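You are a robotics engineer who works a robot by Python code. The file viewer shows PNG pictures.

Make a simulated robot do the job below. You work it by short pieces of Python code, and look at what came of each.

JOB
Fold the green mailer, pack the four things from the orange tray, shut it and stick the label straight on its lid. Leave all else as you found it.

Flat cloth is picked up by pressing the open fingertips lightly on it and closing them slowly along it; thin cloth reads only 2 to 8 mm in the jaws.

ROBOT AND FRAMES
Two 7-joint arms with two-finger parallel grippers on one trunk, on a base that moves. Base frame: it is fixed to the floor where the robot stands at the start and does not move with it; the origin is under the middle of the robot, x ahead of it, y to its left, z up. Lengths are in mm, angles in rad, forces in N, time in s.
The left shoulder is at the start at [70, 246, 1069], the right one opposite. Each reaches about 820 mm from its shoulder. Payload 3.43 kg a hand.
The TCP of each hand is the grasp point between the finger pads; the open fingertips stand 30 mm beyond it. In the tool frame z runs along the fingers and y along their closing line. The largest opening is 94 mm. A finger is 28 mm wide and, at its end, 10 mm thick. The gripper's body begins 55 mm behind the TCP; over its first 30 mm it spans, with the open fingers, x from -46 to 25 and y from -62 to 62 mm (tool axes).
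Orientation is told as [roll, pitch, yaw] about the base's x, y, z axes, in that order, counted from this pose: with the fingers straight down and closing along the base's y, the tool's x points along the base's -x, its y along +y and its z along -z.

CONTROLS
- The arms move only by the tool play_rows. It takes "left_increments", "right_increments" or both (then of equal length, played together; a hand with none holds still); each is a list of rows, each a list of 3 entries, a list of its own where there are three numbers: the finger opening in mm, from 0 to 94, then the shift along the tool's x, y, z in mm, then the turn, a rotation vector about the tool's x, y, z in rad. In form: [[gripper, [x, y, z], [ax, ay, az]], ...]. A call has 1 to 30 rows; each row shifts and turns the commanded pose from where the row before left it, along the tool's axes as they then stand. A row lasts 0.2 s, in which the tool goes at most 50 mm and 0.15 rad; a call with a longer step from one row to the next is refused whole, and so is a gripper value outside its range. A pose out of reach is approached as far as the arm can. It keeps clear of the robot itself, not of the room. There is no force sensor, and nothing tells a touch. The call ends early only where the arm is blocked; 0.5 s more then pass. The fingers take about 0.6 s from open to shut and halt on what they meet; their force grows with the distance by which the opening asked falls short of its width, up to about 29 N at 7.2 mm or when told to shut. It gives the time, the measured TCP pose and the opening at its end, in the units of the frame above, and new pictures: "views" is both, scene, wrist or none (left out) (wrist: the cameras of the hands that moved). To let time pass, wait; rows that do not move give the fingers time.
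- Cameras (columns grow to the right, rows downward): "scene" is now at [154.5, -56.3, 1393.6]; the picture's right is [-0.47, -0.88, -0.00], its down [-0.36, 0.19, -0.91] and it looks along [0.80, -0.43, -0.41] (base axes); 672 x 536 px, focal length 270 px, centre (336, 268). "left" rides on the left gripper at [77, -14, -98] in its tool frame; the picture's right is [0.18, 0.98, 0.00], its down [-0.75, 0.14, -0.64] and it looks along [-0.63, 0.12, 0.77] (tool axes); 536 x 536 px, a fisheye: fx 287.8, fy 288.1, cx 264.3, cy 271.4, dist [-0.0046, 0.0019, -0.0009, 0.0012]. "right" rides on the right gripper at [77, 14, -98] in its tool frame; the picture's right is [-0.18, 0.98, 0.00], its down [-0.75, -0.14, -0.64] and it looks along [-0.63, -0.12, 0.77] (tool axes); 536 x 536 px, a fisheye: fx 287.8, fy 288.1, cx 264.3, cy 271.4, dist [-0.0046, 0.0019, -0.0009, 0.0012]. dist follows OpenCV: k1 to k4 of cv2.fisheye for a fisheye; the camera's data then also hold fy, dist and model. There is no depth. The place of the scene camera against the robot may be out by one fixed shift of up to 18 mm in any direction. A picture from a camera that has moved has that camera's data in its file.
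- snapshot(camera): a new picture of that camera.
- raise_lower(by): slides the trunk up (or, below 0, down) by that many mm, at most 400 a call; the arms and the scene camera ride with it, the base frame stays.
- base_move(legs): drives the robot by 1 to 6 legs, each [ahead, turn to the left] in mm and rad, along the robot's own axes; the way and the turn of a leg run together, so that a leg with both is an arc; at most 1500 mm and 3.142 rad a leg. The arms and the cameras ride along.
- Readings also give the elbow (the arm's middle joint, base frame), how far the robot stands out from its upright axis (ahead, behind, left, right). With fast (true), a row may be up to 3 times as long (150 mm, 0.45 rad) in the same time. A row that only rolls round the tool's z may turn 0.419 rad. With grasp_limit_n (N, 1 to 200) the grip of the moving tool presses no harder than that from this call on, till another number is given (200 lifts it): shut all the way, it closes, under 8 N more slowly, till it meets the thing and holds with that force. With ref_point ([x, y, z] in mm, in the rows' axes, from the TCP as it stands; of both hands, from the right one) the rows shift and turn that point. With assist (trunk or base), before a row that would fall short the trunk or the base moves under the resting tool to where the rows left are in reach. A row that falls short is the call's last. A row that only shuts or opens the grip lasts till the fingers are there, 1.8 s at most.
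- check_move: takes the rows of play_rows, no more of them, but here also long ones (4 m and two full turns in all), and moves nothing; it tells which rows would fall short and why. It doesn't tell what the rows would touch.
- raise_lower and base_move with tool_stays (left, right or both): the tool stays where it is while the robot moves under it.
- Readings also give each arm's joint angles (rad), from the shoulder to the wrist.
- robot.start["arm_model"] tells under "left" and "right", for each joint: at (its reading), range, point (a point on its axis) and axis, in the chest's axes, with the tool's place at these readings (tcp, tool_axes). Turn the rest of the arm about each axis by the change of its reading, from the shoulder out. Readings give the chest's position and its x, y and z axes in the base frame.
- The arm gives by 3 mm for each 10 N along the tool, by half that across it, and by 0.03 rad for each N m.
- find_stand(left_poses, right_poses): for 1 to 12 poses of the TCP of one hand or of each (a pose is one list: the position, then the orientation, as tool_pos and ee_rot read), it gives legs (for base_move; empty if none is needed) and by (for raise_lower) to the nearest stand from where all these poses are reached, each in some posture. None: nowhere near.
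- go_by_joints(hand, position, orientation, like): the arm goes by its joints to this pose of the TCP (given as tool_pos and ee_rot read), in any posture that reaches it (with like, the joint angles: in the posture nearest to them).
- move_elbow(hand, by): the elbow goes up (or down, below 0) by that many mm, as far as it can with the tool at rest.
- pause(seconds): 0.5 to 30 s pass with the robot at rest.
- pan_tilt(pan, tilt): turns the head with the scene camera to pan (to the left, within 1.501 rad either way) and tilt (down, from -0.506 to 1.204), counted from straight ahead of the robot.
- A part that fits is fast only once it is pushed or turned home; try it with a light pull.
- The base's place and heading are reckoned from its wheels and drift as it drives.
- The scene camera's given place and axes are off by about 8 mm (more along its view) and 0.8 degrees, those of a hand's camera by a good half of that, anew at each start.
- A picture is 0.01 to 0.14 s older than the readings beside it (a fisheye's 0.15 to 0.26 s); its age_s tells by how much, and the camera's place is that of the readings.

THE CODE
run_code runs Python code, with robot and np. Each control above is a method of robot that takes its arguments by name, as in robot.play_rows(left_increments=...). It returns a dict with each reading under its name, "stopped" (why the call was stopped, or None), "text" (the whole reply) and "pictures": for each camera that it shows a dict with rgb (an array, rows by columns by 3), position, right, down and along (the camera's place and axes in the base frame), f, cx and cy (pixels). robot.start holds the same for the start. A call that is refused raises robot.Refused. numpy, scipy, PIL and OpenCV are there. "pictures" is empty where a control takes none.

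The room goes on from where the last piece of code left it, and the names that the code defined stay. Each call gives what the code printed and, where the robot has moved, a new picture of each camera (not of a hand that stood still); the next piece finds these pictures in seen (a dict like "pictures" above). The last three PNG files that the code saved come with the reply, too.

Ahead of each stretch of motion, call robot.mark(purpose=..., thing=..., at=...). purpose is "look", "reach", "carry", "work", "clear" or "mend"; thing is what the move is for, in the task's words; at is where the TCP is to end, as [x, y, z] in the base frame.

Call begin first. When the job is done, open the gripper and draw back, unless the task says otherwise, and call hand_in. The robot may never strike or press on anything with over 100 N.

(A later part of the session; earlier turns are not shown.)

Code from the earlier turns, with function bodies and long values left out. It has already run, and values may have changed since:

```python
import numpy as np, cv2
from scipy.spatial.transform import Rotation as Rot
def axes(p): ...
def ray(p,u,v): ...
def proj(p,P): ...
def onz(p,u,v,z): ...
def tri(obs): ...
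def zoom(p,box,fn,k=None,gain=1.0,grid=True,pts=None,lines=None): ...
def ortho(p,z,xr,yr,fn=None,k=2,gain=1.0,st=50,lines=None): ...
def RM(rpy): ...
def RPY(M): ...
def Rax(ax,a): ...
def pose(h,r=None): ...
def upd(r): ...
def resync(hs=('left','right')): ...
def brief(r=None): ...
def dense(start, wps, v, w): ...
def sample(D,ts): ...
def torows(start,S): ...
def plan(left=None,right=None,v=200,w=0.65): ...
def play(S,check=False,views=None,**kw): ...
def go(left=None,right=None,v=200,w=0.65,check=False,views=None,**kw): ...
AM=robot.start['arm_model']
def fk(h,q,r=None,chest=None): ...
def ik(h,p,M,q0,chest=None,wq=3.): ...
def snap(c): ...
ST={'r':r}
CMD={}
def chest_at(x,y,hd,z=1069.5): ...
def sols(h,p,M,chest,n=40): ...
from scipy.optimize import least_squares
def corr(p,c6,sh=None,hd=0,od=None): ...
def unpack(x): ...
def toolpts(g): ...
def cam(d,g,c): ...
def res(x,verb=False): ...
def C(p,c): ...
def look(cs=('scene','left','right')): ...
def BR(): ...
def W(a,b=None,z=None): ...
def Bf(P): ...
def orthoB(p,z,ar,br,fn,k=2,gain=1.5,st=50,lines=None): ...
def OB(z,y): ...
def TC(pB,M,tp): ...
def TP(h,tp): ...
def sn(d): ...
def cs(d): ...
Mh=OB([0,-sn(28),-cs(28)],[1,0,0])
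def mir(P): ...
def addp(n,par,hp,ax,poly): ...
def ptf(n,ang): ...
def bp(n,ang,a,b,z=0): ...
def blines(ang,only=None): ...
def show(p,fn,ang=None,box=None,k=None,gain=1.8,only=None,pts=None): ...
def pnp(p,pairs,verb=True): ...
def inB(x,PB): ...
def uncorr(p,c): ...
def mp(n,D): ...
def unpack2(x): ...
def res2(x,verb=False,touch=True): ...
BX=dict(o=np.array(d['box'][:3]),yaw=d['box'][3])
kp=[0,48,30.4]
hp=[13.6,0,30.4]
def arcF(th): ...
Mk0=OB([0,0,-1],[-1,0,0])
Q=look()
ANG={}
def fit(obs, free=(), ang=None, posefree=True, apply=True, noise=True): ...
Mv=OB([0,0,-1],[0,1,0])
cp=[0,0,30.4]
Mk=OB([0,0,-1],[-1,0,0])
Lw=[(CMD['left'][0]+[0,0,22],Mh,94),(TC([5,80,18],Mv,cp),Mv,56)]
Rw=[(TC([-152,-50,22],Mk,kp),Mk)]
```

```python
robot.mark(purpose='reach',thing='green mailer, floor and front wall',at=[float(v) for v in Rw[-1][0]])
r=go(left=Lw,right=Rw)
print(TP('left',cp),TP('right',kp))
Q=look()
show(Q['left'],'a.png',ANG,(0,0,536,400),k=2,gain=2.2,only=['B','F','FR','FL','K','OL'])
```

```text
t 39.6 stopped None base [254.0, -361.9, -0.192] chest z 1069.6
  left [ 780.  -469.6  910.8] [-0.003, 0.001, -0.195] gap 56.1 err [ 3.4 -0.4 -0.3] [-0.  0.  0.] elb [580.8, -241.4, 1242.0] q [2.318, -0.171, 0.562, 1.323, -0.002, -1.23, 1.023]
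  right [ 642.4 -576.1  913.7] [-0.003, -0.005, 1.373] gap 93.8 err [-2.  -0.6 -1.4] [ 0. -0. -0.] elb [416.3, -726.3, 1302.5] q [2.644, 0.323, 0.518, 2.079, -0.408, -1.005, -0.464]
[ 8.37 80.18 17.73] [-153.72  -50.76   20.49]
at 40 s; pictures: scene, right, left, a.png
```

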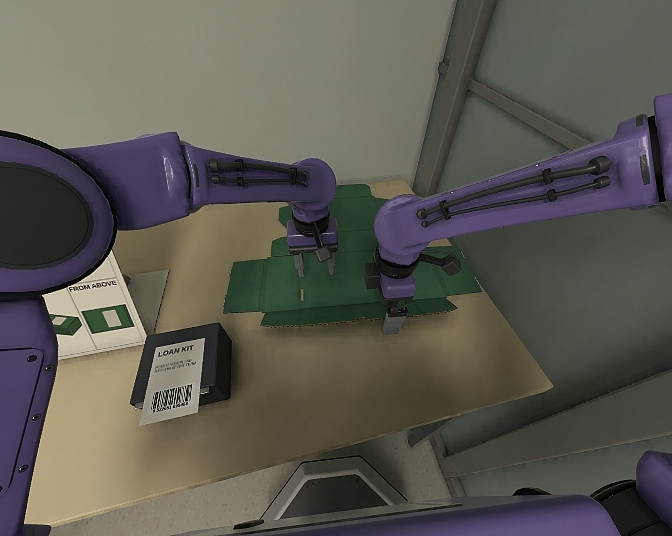

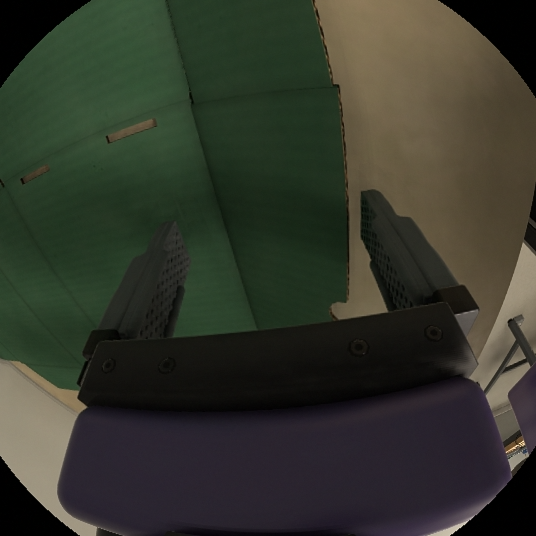

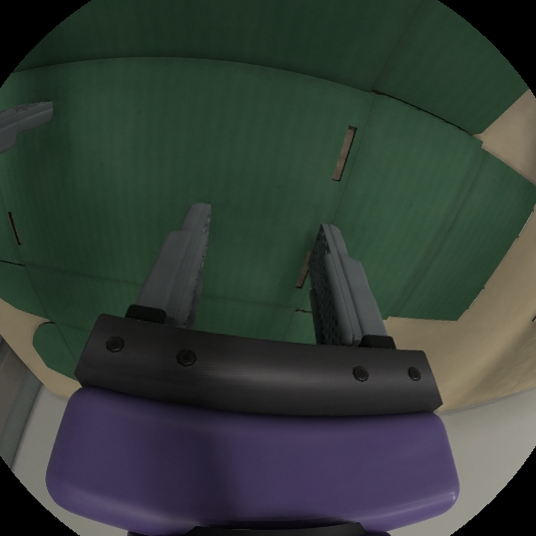

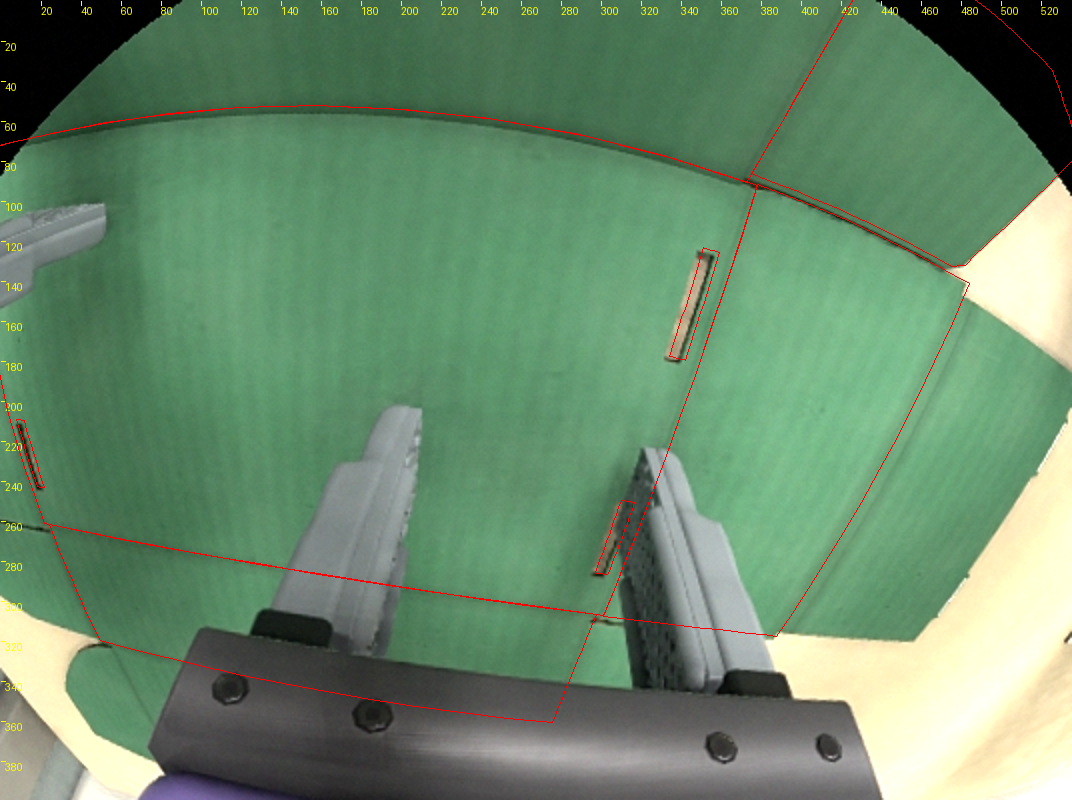

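```python
resync(['left'])
robot.mark(purpose='work',thing='green mailer, front wall',at=[float(v) for v in TC([-47,-50,50],Mk,kp)])
r=go(left=[(TC([6,80,-4.5],Mv,cp),Mv)],right=[(TC([-141,-50,21],Mk,kp),Mk)],v=50)
def pf(th):
    if th<=90: return [-77.5-76.1*cs(th)-2.6*sn(th)+1,-50,76.1*sn(th)-2.6*cs(th)-19+(th-33)*0.04]
    return [-77.5-59*cs(th)-2.6*sn(th)+1.5,-50,59*sn(th)-2.6*cs(th)]
r=go(right=[(TC(pf(t),Mk,kp),Mk) for t in list(range(35,121,5))+[123]],v=70)
print(TP('left',cp),TP('right',kp)); Qa=look(('right',))
r=go(right=[(TC([-92,-50,56],Mk,kp),Mk)],v=90)
Q=look()
show(Qa['right'],'a.png',dict(F=122),(0,0,536,400),k=2,gain=2.2,only=['B','F'])
show(Q['right'],'b.png',dict(F=90),(0,0,536,400),k=2,gain=2.2,only=['B','F'])
```

```text
t 40.9 stopped None base [254.0, -361.9, -0.192] chest z 1070.2
  left [ 777.  -470.2  893.6] [-0.001, -0.005, -0.197] gap 56.2 err [-0.6 -0.8  5. ] [-0.   -0.01 -0.  ] elb [581.4, -242.5, 1234.4] q [2.288, -0.175, 0.562, 1.337, -0.045, -1.185, 1.028]
  right [ 653.3 -578.3  911.6] [-0.005, -0.005, 1.373] gap 93.8 err [-1.9 -0.7 -2.5] [ 0.   -0.01 -0.  ] elb [418.9, -722.3, 1300.3] q [2.616, 0.314, 0.518, 2.039, -0.405, -1.014, -0.478]
t 43.2 stopped None base [254.0, -361.9, -0.192] chest z 1070.7
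  left [ 776.9 -470.3  893.7] [-0.002, -0.005, -0.197] gap 56.2 err [-0.7 -0.9  5.1] [-0.   -0.01 -0.  ] elb [581.4, -242.5, 1234.4] q [2.286, -0.176, 0.562, 1.335, -0.045, -1.183, 1.028]
  right [ 745.6 -596.   944.1] [0.004, -0.006, 1.376] gap 93.8 err [-2.7  0.1  0.1] [0.01 0.   0.  ] elb [463.2, -714.4, 1269.6] q [2.435, 0.265, 0.571, 1.611, -0.265, -1.276, -0.571]
[ 5.65 78.92  0.63] [-48.83 -50.29  51.23]
t 44.5 stopped None base [254.0, -361.9, -0.192] chest z 1070.6
  left [ 776.9 -470.3  893.6] [-0.001, -0.005, -0.197] gap 56.2 err [-0.7 -0.9  5. ] [-0.   -0.01 -0.  ] elb [581.4, -242.5, 1234.4] q [2.286, -0.176, 0.562, 1.337, -0.045, -1.185, 1.028]
  right [ 699.8 -588.2  947.6] [-0.006, -0.005, 1.375] gap 93.8 err [-3.4 -1.  -1.5] [ 0.   -0.01  0.  ] elb [433.4, -723.9, 1288.8] q [2.567, 0.309, 0.552, 1.826, -0.3, -1.194, -0.525]
at 45 s; pictures: scene, right, left, a.png, b.png
```

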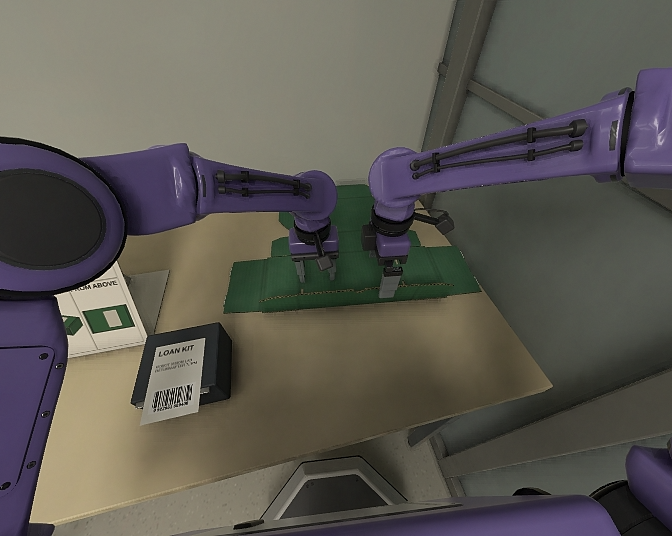

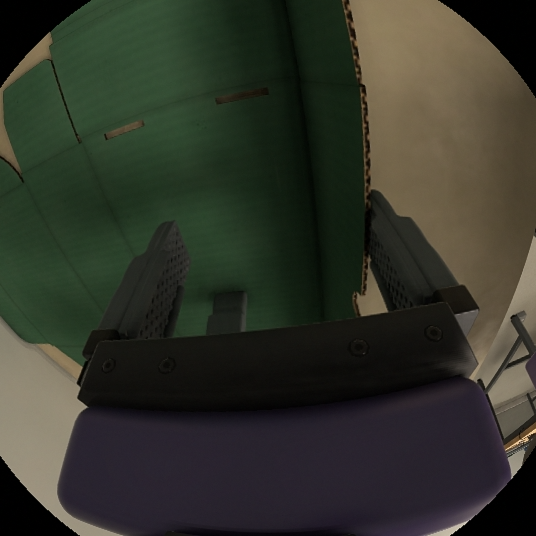

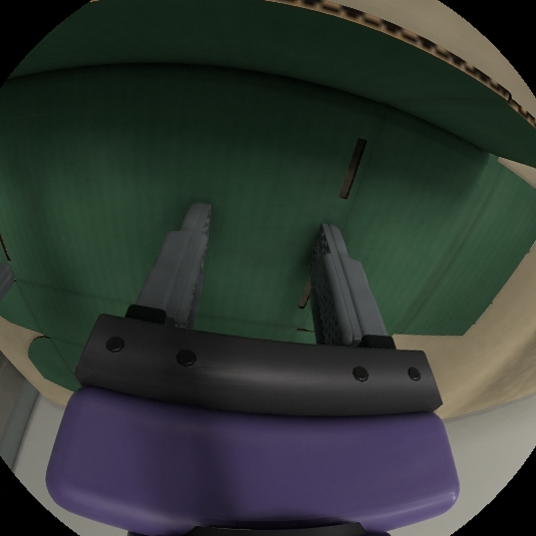

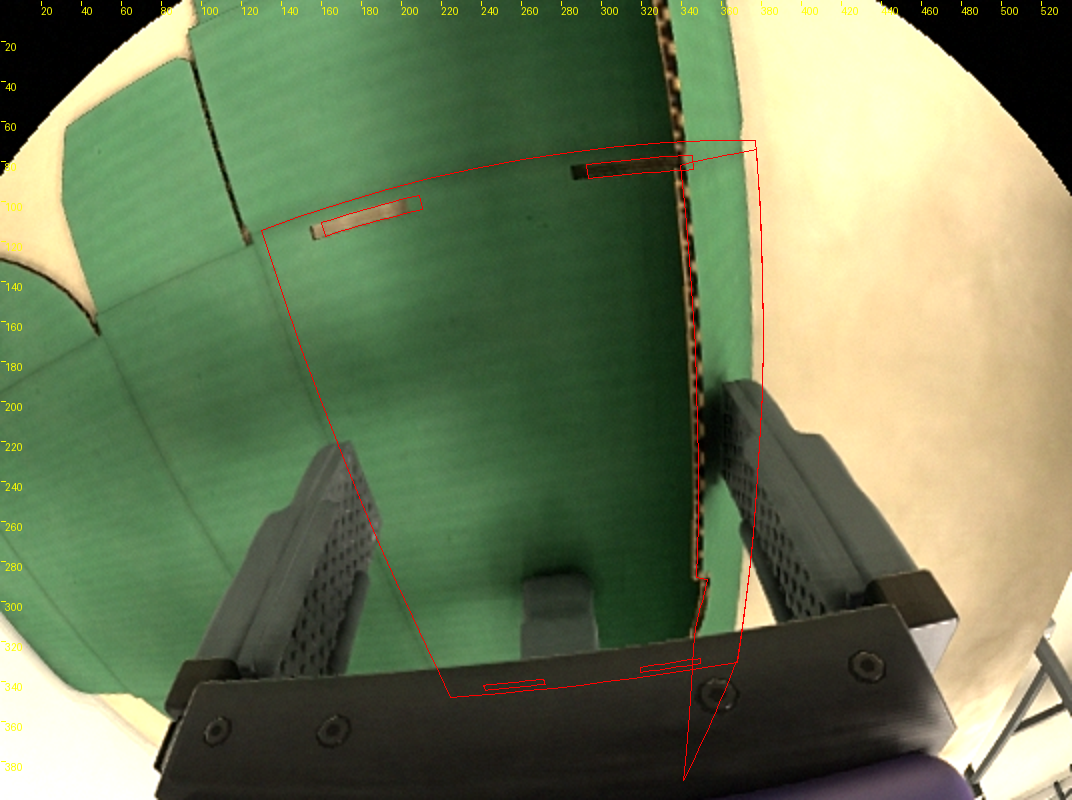

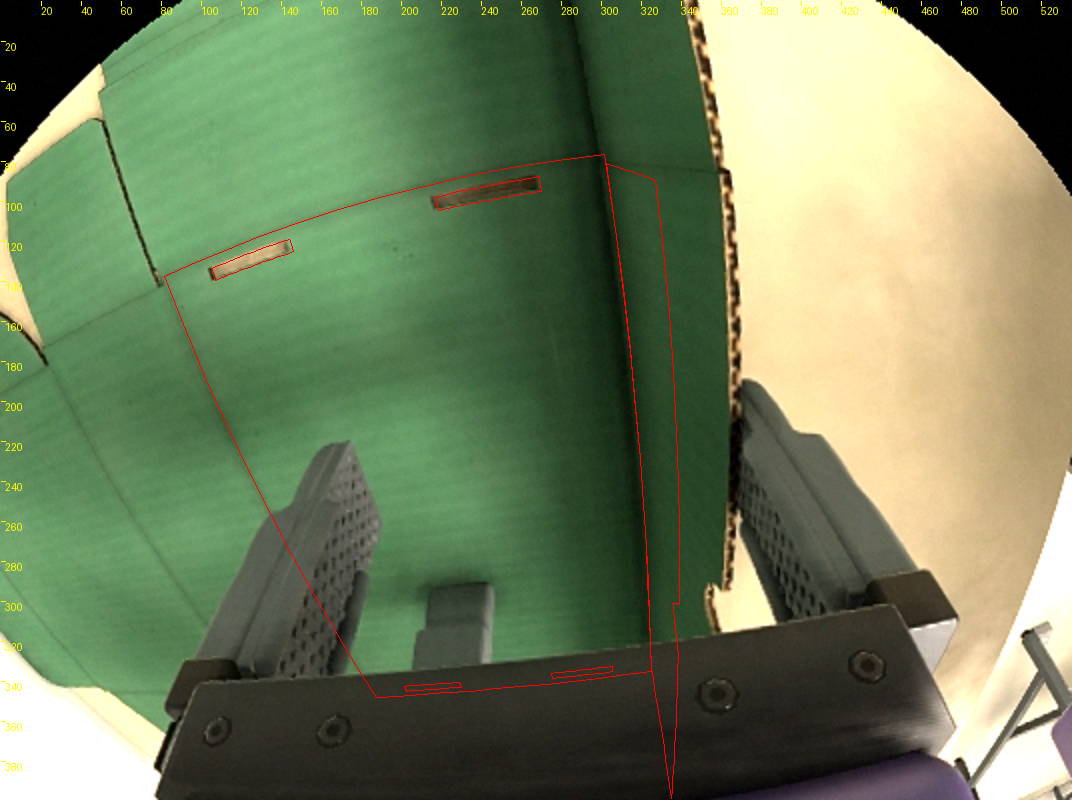

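```python
r=go(right=[(TC(pf(t),Mk,kp)+W(1,0,0)-W(0,0,0),Mk) for t in [90,100,110,120,128,135]],v=90)
print(TP('right',kp)); Qa=look(('right',))
r=go(right=[(TC([-60,-50,58],Mk,kp),Mk),(TC([-100,-50,60],Mk,kp),Mk)],v=100)
Q=look()
show(Qa['right'],'a.png',dict(F=135),(180,0,536,340),k=2,gain=2.2,only=['B','F'])
show(Q['right'],'b.png',dict(F=90),(180,0,536,340),k=3,gain=2.2,only=['B','F'])
```

```text
t 46.0 stopped None base [254.0, -361.9, -0.192] chest z 1070.0
  left [ 776.8 -470.3  893.7] [-0.002, -0.005, -0.197] gap 56.2 err [-0.8 -0.9  5.1] [-0.   -0.01 -0.  ] elb [583.1, -243.1, 1236.5] q [2.286, -0.176, 0.56, 1.337, -0.047, -1.182, 1.028]
  right [ 757.1 -598.8  937.4] [0.004, -0.004, 1.376] gap 93.8 err [-1.9 -0.5  0.8] [0.01 0.   0.  ] elb [473.3, -715.3, 1263.1] q [2.393, 0.258, 0.576, 1.566, -0.274, -1.281, -0.579]
[-37.01 -50.85  44.53]
t 48.2 stopped None base [254.0, -361.9, -0.192] chest z 1069.9
  left [ 776.8 -470.3  893.6] [-0.001, -0.005, -0.197] gap 56.2 err [-0.8 -0.9  5. ] [-0.   -0.01 -0.  ] elb [583.1, -243.1, 1236.5] q [2.286, -0.176, 0.562, 1.337, -0.045, -1.183, 1.028]
  right [ 694.8 -586.   952.6] [-0.004, -0.006, 1.375] gap 93.8 err [-0.6 -0.4 -0.5] [ 0.01 -0.01  0.  ] elb [428.0, -723.7, 1295.7] q [2.585, 0.318, 0.559, 1.847, -0.297, -1.204, -0.511]
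at 48 s; pictures: scene, right, a.png, b.png
```

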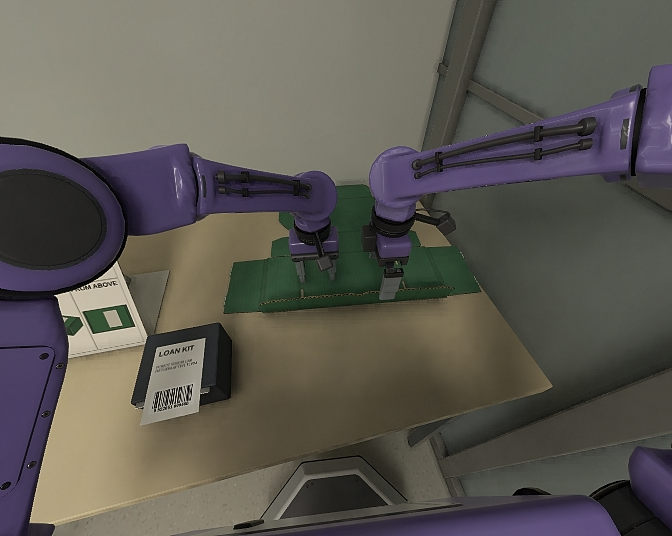

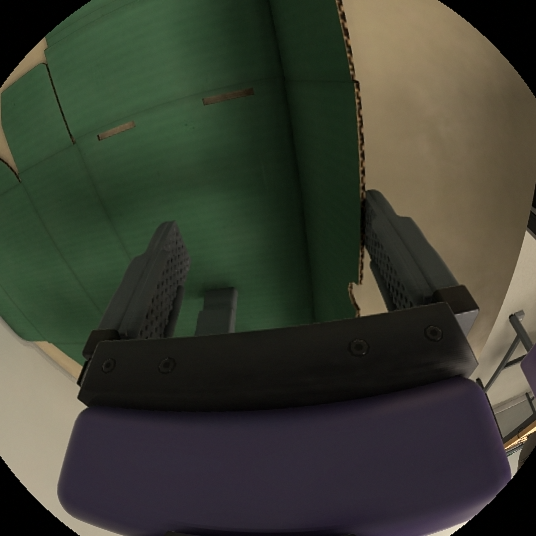

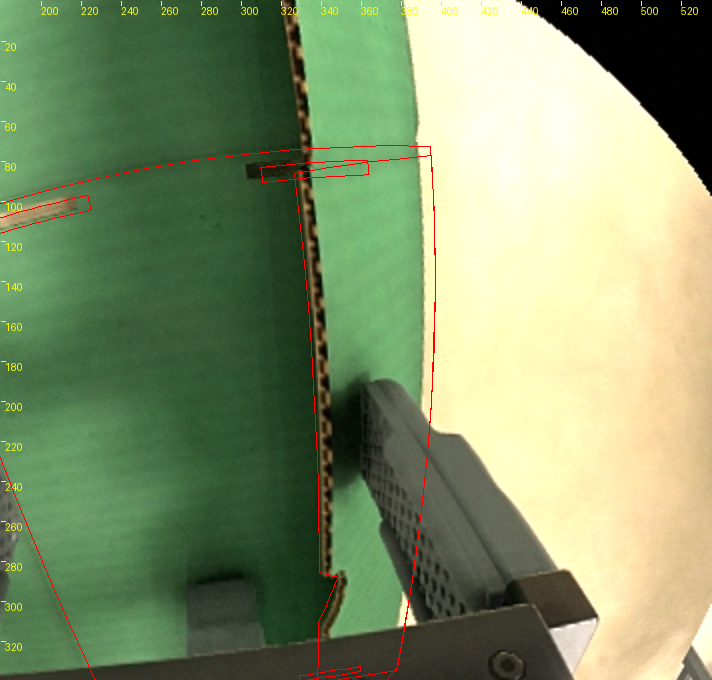

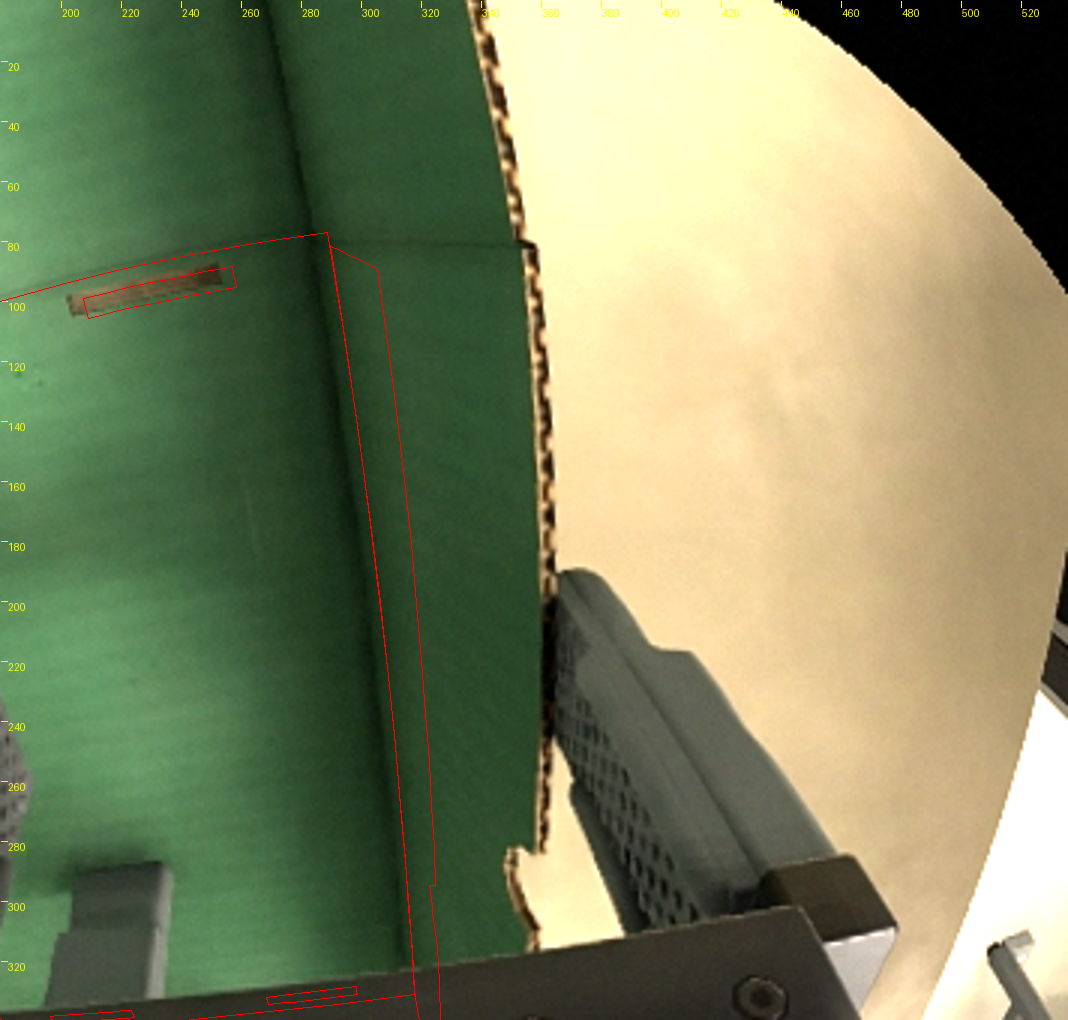

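```python
r=go(right=[(TC([-125,-48,62],Mk,kp),Mk)],v=80)
Q=look()
show(Q['right'],'b.png',dict(F=68),(180,0,536,340),k=3,gain=2.2,only=['B','F'])
```

```text
t 49.0 stopped None base [254.0, -361.9, -0.192] chest z 1069.9
  left [ 776.8 -470.3  893.6] [-0.001, -0.005, -0.197] gap 56.2 err [-0.8 -0.9  5. ] [-0.   -0.01 -0.  ] elb [583.1, -243.1, 1236.5] q [2.286, -0.176, 0.562, 1.337, -0.045, -1.183, 1.028]
  right [ 668.8 -578.3  954.7] [-0.005, -0.002, 1.375] gap 93.8 err [-2.4  0.5 -0.4] [ 0.   -0.01  0.  ] elb [413.7, -724.8, 1307.4] q [2.649, 0.33, 0.557, 1.946, -0.305, -1.169, -0.483]
at 49 s; pictures: scene, right, b.png
```

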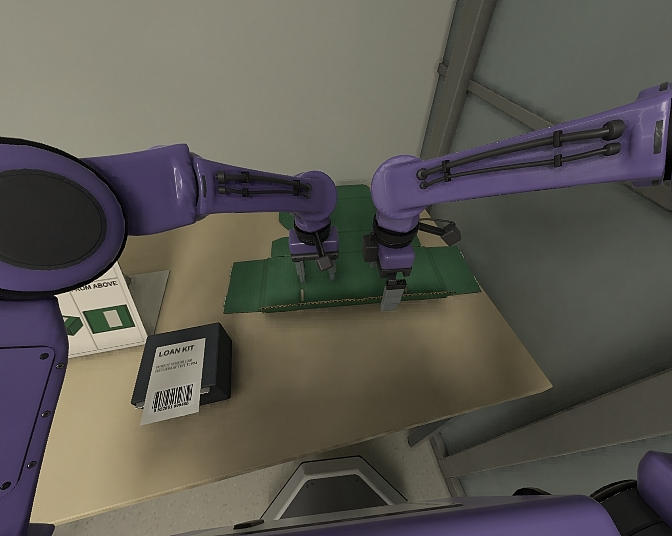

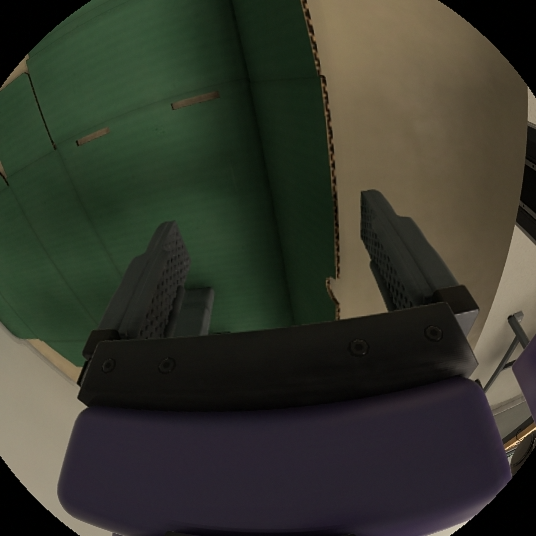

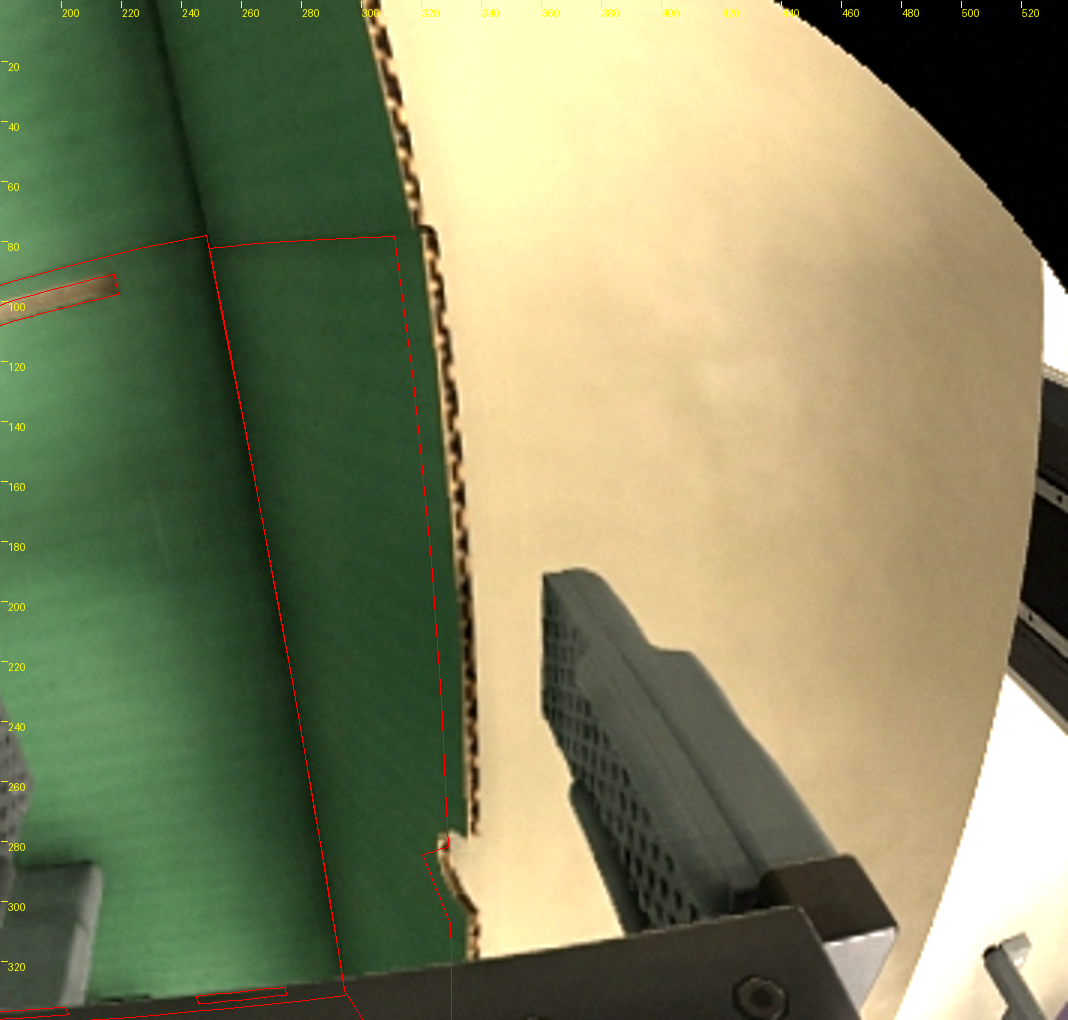

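```python
ANG['F']=65
robot.mark(purpose='work',thing='green mailer, front wall',at=[float(v) for v in TC(pf(170),Mk,kp)])
r=go(left=[(TC([8,82,8],Mv,cp),Mv),(TC([30,82,8],Mv,cp),Mv),(TC([32,82,-4.5],Mv,cp),Mv)],right=[(TC([-114,-48,50],Mk,kp),Mk)],v=60)
path=[(TC(np.array(pf(t))+[1,0,0],Mk,kp),Mk) for t in [70,80,90,100,110,120,130,140,150,158]]
c=go(right=path,v=90,check=True)
if 'every' in c['text']:
    r=go(right=path,v=90); print(TP('right',kp))
    e=np.linalg.norm(pose('right')[0]-CMD['right'][0])
    if e<5 and not r['stopped']:
        r=go(right=[(TC(np.array(pf(t))+[1,0,0],Mk,kp),Mk) for t in [165,172]],v=40); print(TP('right',kp))
Q=look()
show(Q['right'],'b.png',dict(F=170),(100,0,536,340),k=2,gain=2.2,only=['B','F'])
```

```text
t 50.4 stopped None base [254.0, -361.9, -0.192] chest z 1070.1
  left [ 802.8 -472.6  892.8] [-0.001, -0.003, -0.197] gap 56.2 err [-0.7 -0.1  4.2] [-0. -0. -0.] elb [593.0, -250.9, 1217.1] q [2.21, -0.19, 0.543, 1.194, -0.023, -1.26, 1.009]
  right [ 679.9 -581.1  940. ] [-0.003, -0.004, 1.375] gap 93.8 err [-2.1 -0.2 -3.1] [ 0. -0.  0.] elb [423.9, -722.1, 1296.9] q [2.599, 0.316, 0.548, 1.913, -0.326, -1.141, -0.501]
check 7 rows: every row is in reach
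t 52.4 stopped None base [253.9, -361.8, -0.192] chest z 1070.3
  left [ 799.3 -472.6  893.2] [0.001, -0.008, -0.197] gap 56.2 err [-4.2 -0.1  4.6] [-0.   -0.01 -0.  ] elb [591.7, -246.2, 1213.9] q [2.21, -0.19, 0.541, 1.196, -0.024, -1.257, 1.009]
  right [ 767.2 -599.3  925.8] [0.027, -0.002, 1.379] gap 93.8 err [-5.4  1.6  8.2] [0.01 0.03 0.  ] elb [487.5, -710.0, 1244.9] q [2.325, 0.232, 0.576, 1.482, -0.251, -1.309, -0.604]
[-27.69 -49.59  34.04]
at 53 s; pictures: scene, right, left, b.png
```

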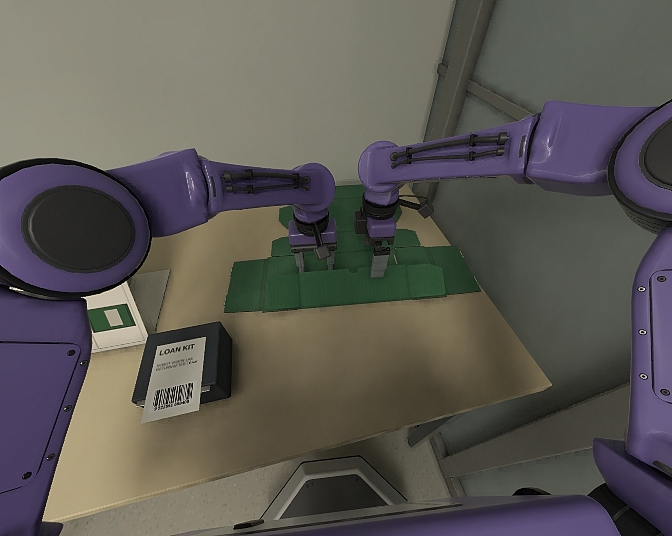

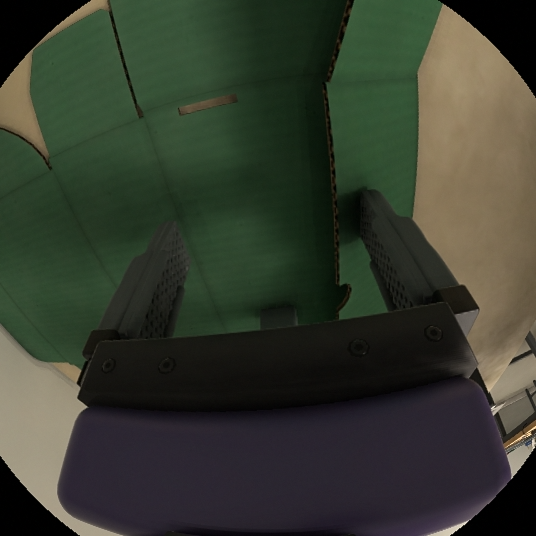

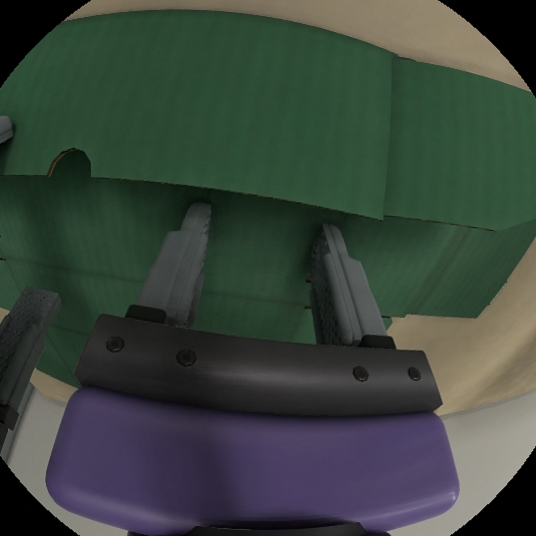

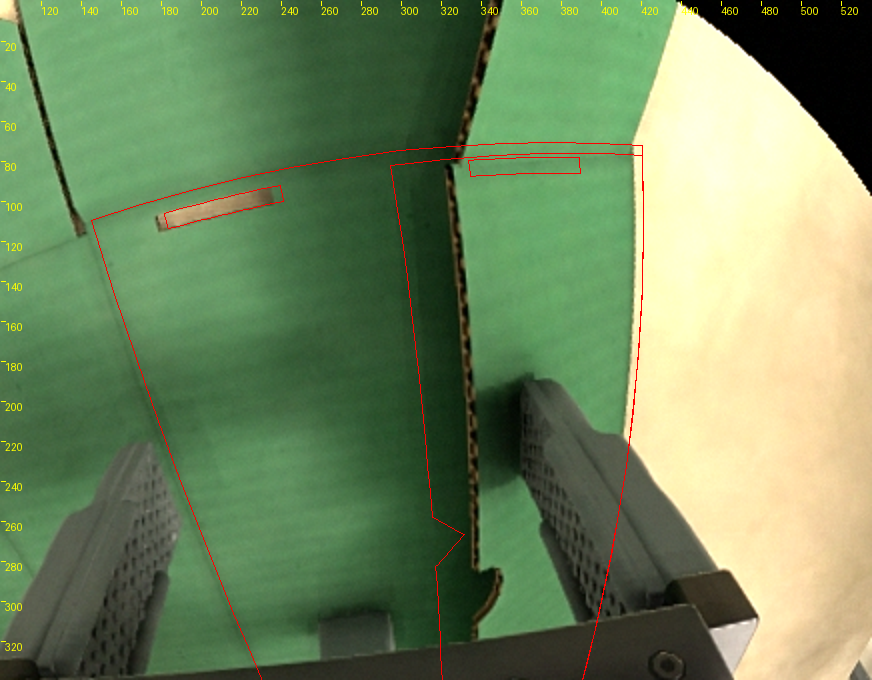

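```python
r=go(right=[(TC([-45,-48,52],Mk,kp),Mk),(TC([-75,-48,60],Mk,kp),Mk),(TC([-118,-48,66],Mk,kp),Mk)],v=110)
Q=look()
show(Q['right'],'b.png',dict(F=70),(100,0,536,340),k=3,gain=2.2,only=['B','F','FR'])
```

```text
t 56.9 stopped None base [254.0, -361.9, -0.192] chest z 1068.9
  left [ 799.6 -472.7  893.1] [-0.001, 0.0, -0.196] gap 56.2 err [-3.9 -0.2  4.5] [-0.  0.  0.] elb [594.2, -247.9, 1218.2] q [2.213, -0.188, 0.545, 1.197, -0.017, -1.265, 1.011]
  right [ 677.6 -580.3  958.2] [-0.004, -0.005, 1.376] gap 93.8 err [-0.5 -0.2 -0.9] [ 0.   -0.01  0.  ] elb [415.6, -724.6, 1301.2] q [2.632, 0.337, 0.565, 1.913, -0.3, -1.199, -0.482]
at 57 s; pictures: scene, right, b.png
```

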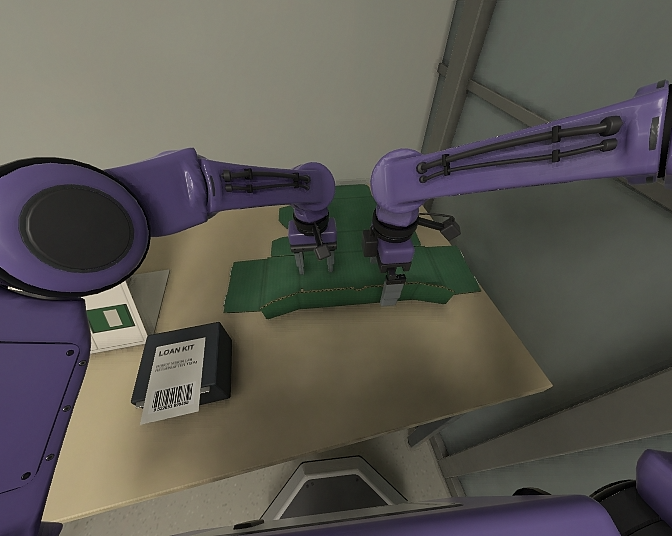

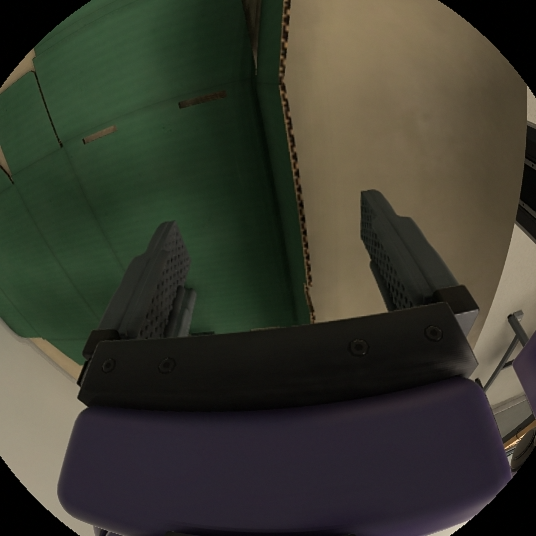

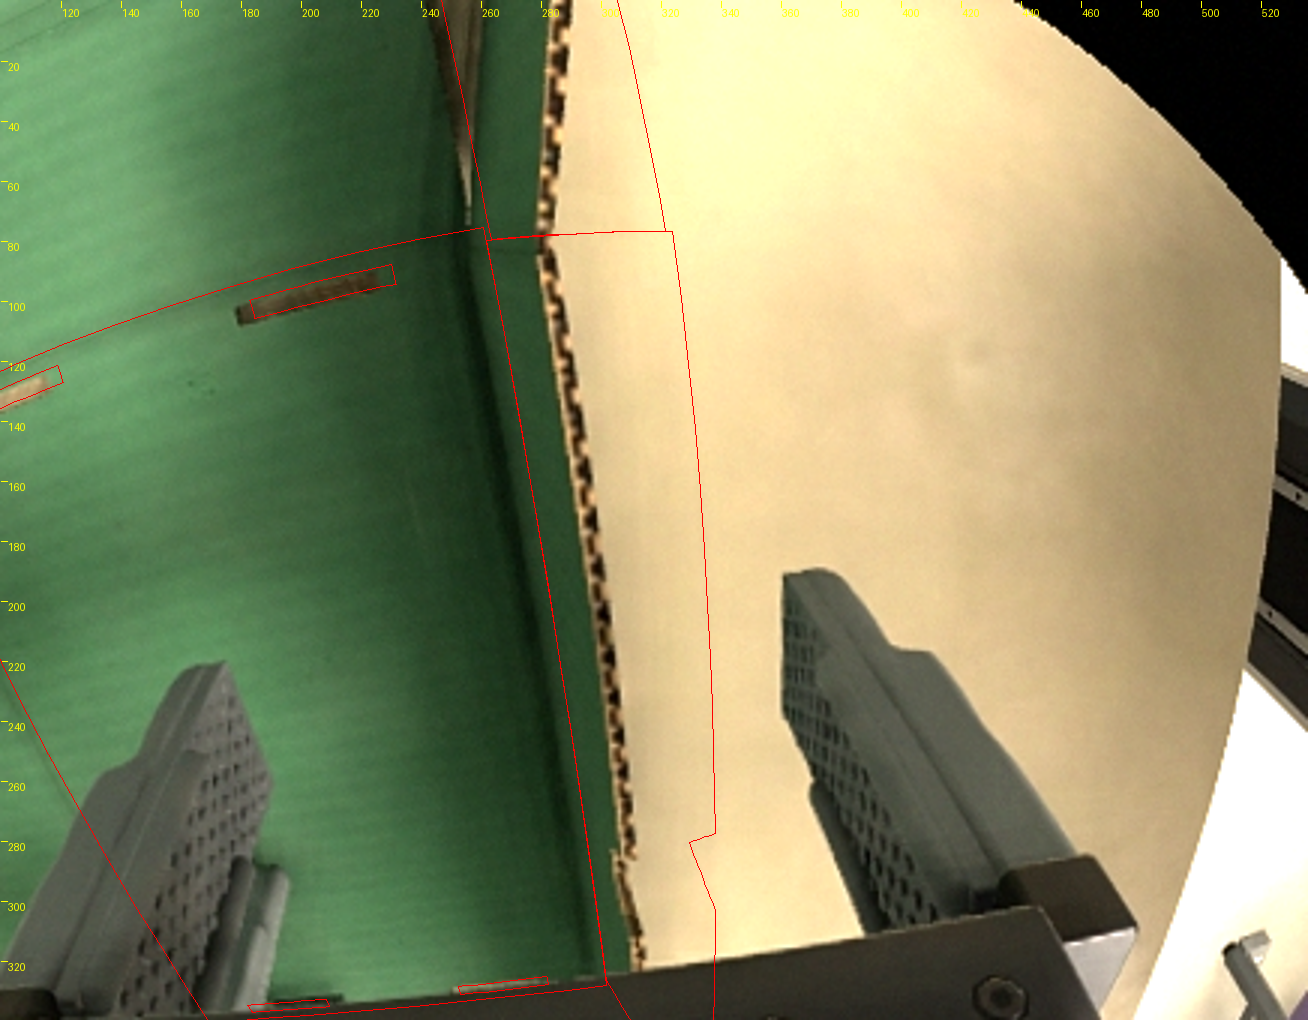

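```python
ANG.update(F=80,FR=-12,FL=-12)
fit([(Q['right'],[('F',-154.4,-119,278.5,82.2),('F',-154.4,-11,303.5,282.8),('B',-41,-114.7,202.2,98.5),('B',41,-114.7,99.5,135),('B',78,-120,62,146.5)]),
(Q['scene'],[('IL',-72,280.8,223.6,311.8),('IL',72,280.8,233.8,260.4),('IR',-72,-280.8,481,291.5)])],free=['F'])
show(Q['scene'],'a.png',ANG,(215,235,495,335),k=5,gain=1.7,only=['F','FR','FL','IL','IR'])
show(Q['left'],'b.png',ANG,(0,0,536,350),k=2,gain=2.0,only=['B','F','FL','KL'])
```

```text
rms 1.04 shift B [ 3.09 -0.05  0.  ] yaw deg 0.1 {'F': 81.5} cam [ 1.11  0.25 -1.75 -1.11 -0.25 -0.63]
at 57 s; pictures: a.png, b.png
```

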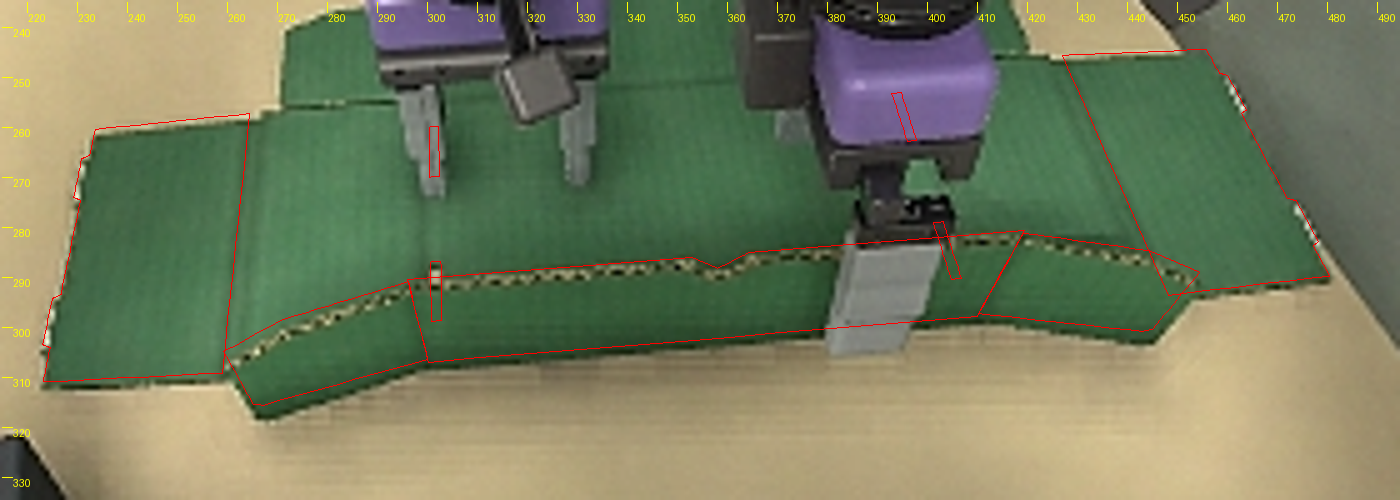

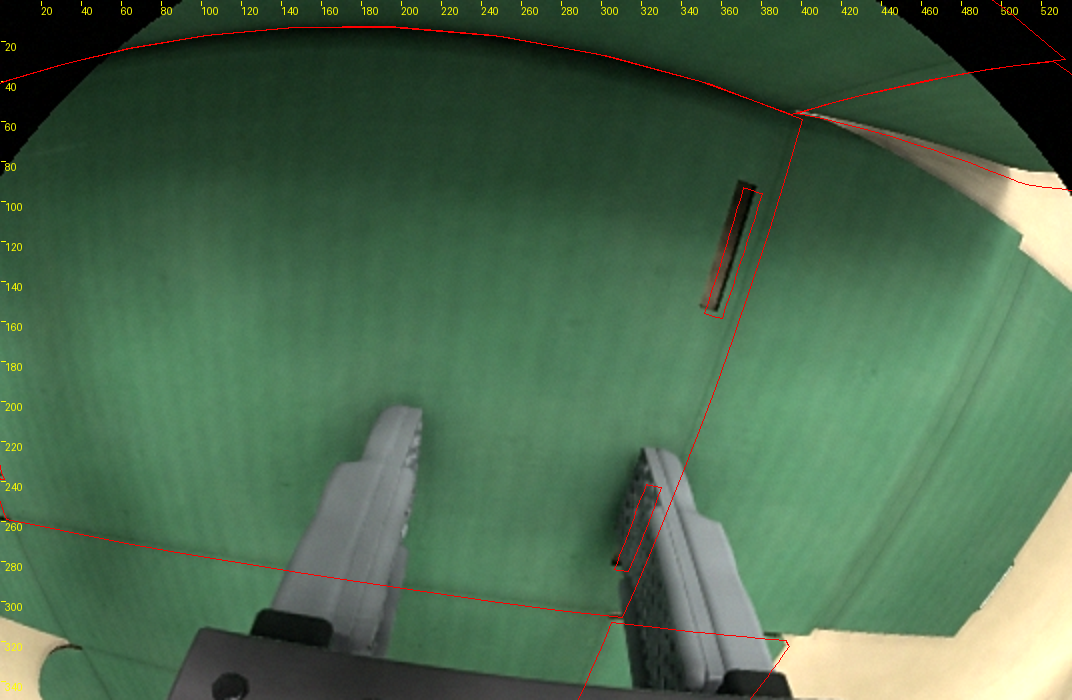

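```python
BX['o']=W(-1.5,0,0); ANG.update(F=81,FR=-14,FL=-14)
def elbows(h,S,step=2):
    q=np.array(ST['r'][h+'_joint angles']); out=[]
    for p,M,g in S[::step]+[S[-1]]:
        q,e=ik(h,p,M,q); out.append(fk(h,q)[2][3])
    out=np.array(out); i=out[:,1].argmin(); print(h,'elbow min y',out[i],'end',out[-1],'q end',q,'e',round(e,1))
def earpath(ph,sa,sb,root_a,rho=50,z=18,hb=15):
    # sa=-1 front, +1 back; sb=+1 left, -1 right
    d=np.array([-sa*sn(ph),sb*cs(ph)]); n=np.array([sa*cs(ph),sb*sn(ph)])
    c=np.array([root_a,sb*118.3])+rho*d+(1.3+14*abs(cs(ph))+hb*abs(sn(ph)))*n
    return [c[0],c[1],z]
Mm=OB([0,0,-1],[-sn(40),cs(40),0])
Rw=[(TC([-118,-50,100],Mk,kp),Mk,94),(TC([-110,-125,102],Mm,cp),Mm,20),(TC([-130,-162,85],Mv,cp),Mv,0),(TC([-130,-162,20],Mv,cp),Mv,0)]
Rw2=[(TC(earpath(p,-1,-1,-81),Mv,cp),Mv,0) for p in list(range(-10,141,10))+[146]]
go(right=Rw+Rw2,check=True); elbows('right',plan(right=Rw+Rw2)['right'])
```

```text
check 20 rows: every row is in reach
right elbow min y [ 338.14 -786.04 1297.87] end [ 441.13 -736.71 1276.41] q end [ 2.5   0.35  0.47  1.82 -0.37 -1.11  0.96] e 0.0
at 57 s; pictures: scene
```

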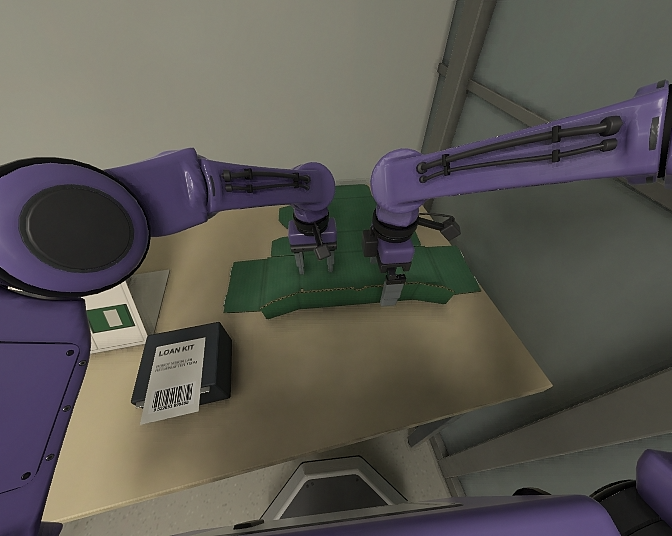

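```python
robot.mark(purpose='reach',thing='green mailer, right front ear',at=[float(v) for v in Rw[-1][0]])
r=upd(robot.move_elbow(hand='right',by=40)); brief(); print(r['text'][:200])
go(right=Rw+Rw2,check=True); elbows('right',plan(right=Rw+Rw2)['right'])
```

```text
t 58.0 stopped None base [254.0, -361.9, -0.192] chest z 1069.0
  left [ 799.6 -472.7  893.1] [-0.001, 0.0, -0.196] gap 56.2 err [-3.9 -0.2  4.5] [-0.  0.  0.] elb [591.4, -247.5, 1217.2] q [2.211, -0.19, 0.545, 1.197, -0.017, -1.265, 1.011]
  right [ 676.5 -581.3  957.5] [-0.004, -0.004, 1.376] gap 93.8 err [-1.6 -1.2 -1.6] [ 0.   -0.01  0.  ] elb [402.5, -661.9, 1324.4] q [2.751, 0.105, 0.386, 1.911, -0.005, -1.072, -0.771]
t: 58.0
left_tool_pos: [799.6, -472.7, 893.1]
left_ee_rot: [-0.001, 0.0, -0.196]
left_finger_gap: 56.2
left_joint angles: [2.211, -0.19, 0.545, 1.197, -0.017, -1.265, 1.011]
left_elbow: [591.4, -247.5
check 20 rows: every row is in reach
right elbow min y [ 338.14 -785.87 1297.99] end [ 441.11 -736.58 1276.5 ] q end [ 2.5   0.35  0.47  1.82 -0.37 -1.11  0.95] e 0.0
at 58 s; pictures: scene
```

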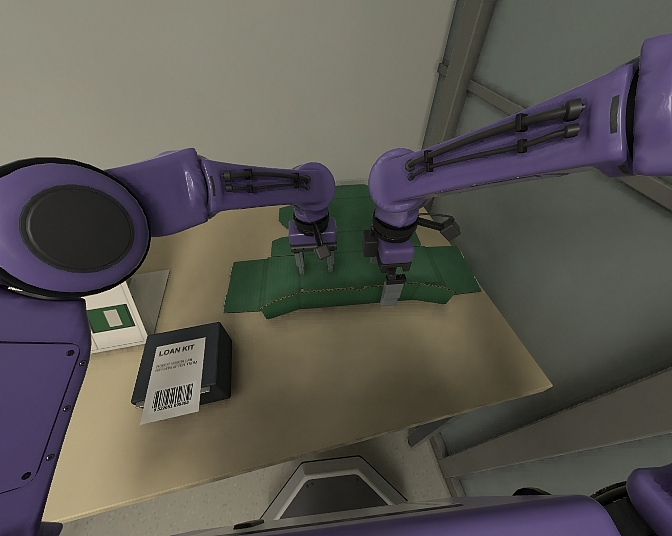

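```python
def ikd(h,p,M,q,chest=None,it=30):
    rg=np.array(AM[h]['range']); q=np.array(q,float)
    def err(q):
        t,N,_=fk(h,q,chest=chest); return np.r_[p-t,200*Rot.from_matrix(M@N.T).as_rotvec()]
    for _ in range(it):
        e=err(q)
        if np.linalg.norm(e)<0.2: break
        J=np.array([(e-err(q+1e-4*np.eye(7)[i]))/1e-4 for i in range(7)]).T; act=np.ones(7,bool)
        for _ in range(3):
            dq=np.zeros(7); Ja=J[:,act]; dq[act]=Ja.T@np.linalg.solve(Ja@Ja.T+25*np.eye(6),e)
            bad=((q+dq>rg[:,1])&(q>rg[:,1]-.01))|((q+dq<rg[:,0])&(q<rg[:,0]+.01))
            if not bad.any(): break
            act&=~bad
        q=np.clip(q+dq*min(1,0.2/max(abs(dq).max(),1e-9)),rg[:,0],rg[:,1])
    return q,np.linalg.norm(err(q))
def elbows(h,S,dz=0,verb=False):
    r=ST['r']; ch=(np.array(r['chest position'])+[0,0,dz],np.array(r['chest axes']).T)
    q=np.array(r[h+'_joint angles']); out=[]; em=0
    for p,M,g in [CMD[h]]+list(S):
        q,e=ikd(h,p,M,q,ch); out.append(np.r_[fk(h,q,chest=ch)[2][3],q]); em=max(em,e)
        if verb: print(out[-1],round(e,1))
    out=np.array(out); i=out[:,1].argmin(); print(h,'dz',dz,'elbow min y',out[i,:3],'max j1',out[:,3].max().round(2),'end',out[-1],'emax',round(em,1))
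Sx=plan(right=Rw+Rw2)['right']
for dz in(0,70,120): elbows('right',Sx,dz)
```

```text
right dz 0 elbow min y [ 363.79 -787.51 1288.06] max j1 2.97 end [ 441.17 -739.32 1274.85    2.5     0.36    0.47    1.82   -0.39   -1.12    0.97] emax 0.1
right dz 70 elbow min y [ 418.34 -657.21 1389.53] max j1 2.89 end [ 478.71 -589.34 1345.49    2.49   -0.22    0.06    1.81    0.44   -0.78    0.2 ] emax 0.1
right dz 120 elbow min y [ 446.68 -651.88 1421.89] max j1 2.75 end [ 504.15 -592.18 1367.25    2.35   -0.23    0.04    1.78    0.42   -0.66    0.16] emax 0.0
at 58 s; pictures: none, as the robot has not moved
```

```python
r=upd(robot.raise_lower(by=80,tool_stays='both')); brief()
resync(['right'])
Sx=plan(right=Rw+Rw2)['right']; elbows('right',Sx)
c=go(right=Rw+Rw2,check=True)
if 'every' in c['text']:
    r=go(right=Rw,v=160); print(r['stands out'],TP('right',cp),TP('left',cp))
Q=look()
show(Q['right'],'b.png',ANG,(0,0,536,340),k=2,gain=2.0,only=['B','F','FR','IR','OR'])
```

```text
t 59.9 stopped None base [254.0, -361.9, -0.192] chest z 1150.5
  left [ 799.7 -472.8  893.1] [-0.001, 0.0, -0.196] gap 56.2 err [-3.8 -0.3  4.5] [-0.  0.  0.] elb [609.0, -259.0, 1256.6] q [2.056, -0.232, 0.485, 1.169, -0.103, -1.105, 0.972]
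  right [ 676.3 -580.9  957.6] [-0.004, -0.004, 1.376] gap 93.8 err [-1.8 -0.8 -1.5] [ 0.   -0.01  0.  ] elb [447.2, -654.3, 1381.4] q [2.587, 0.044, 0.349, 1.943, -0.117, -0.824, -0.819]
right dz 0 elbow min y [ 424.97 -656.16 1397.39] max j1 2.86 end [ 484.71 -589.93 1351.02    2.46   -0.23    0.05    1.81    0.43   -0.75    0.19] emax 0.0
check 20 rows: every row is in reach
t 63.8 stopped None base [254.0, -361.9, -0.192] chest z 1150.5
  left [ 799.7 -472.8  893.1] [-0.001, 0.0, -0.196] gap 56.2 err [-3.8 -0.3  4.5] [-0.  0.  0.] elb [609.0, -259.0, 1256.6] q [2.056, -0.232, 0.485, 1.169, -0.105, -1.105, 0.972]
  right [ 598.3 -680.9  915. ] [-0.005, -0.001, -0.195] gap 0.0 err [-0.5 -0.   1.9] [-0.01 -0.    0.  ] elb [436.8, -629.8, 1392.9] q [2.658, -0.08, -0.028, 2.217, 0.312, -0.522, -0.014]
[617.0, 272.0, 312.0, 309.0] [-130.48 -162.26   21.93] [26.89 80.95  0.03]
at 64 s; pictures: scene, right, b.png
```

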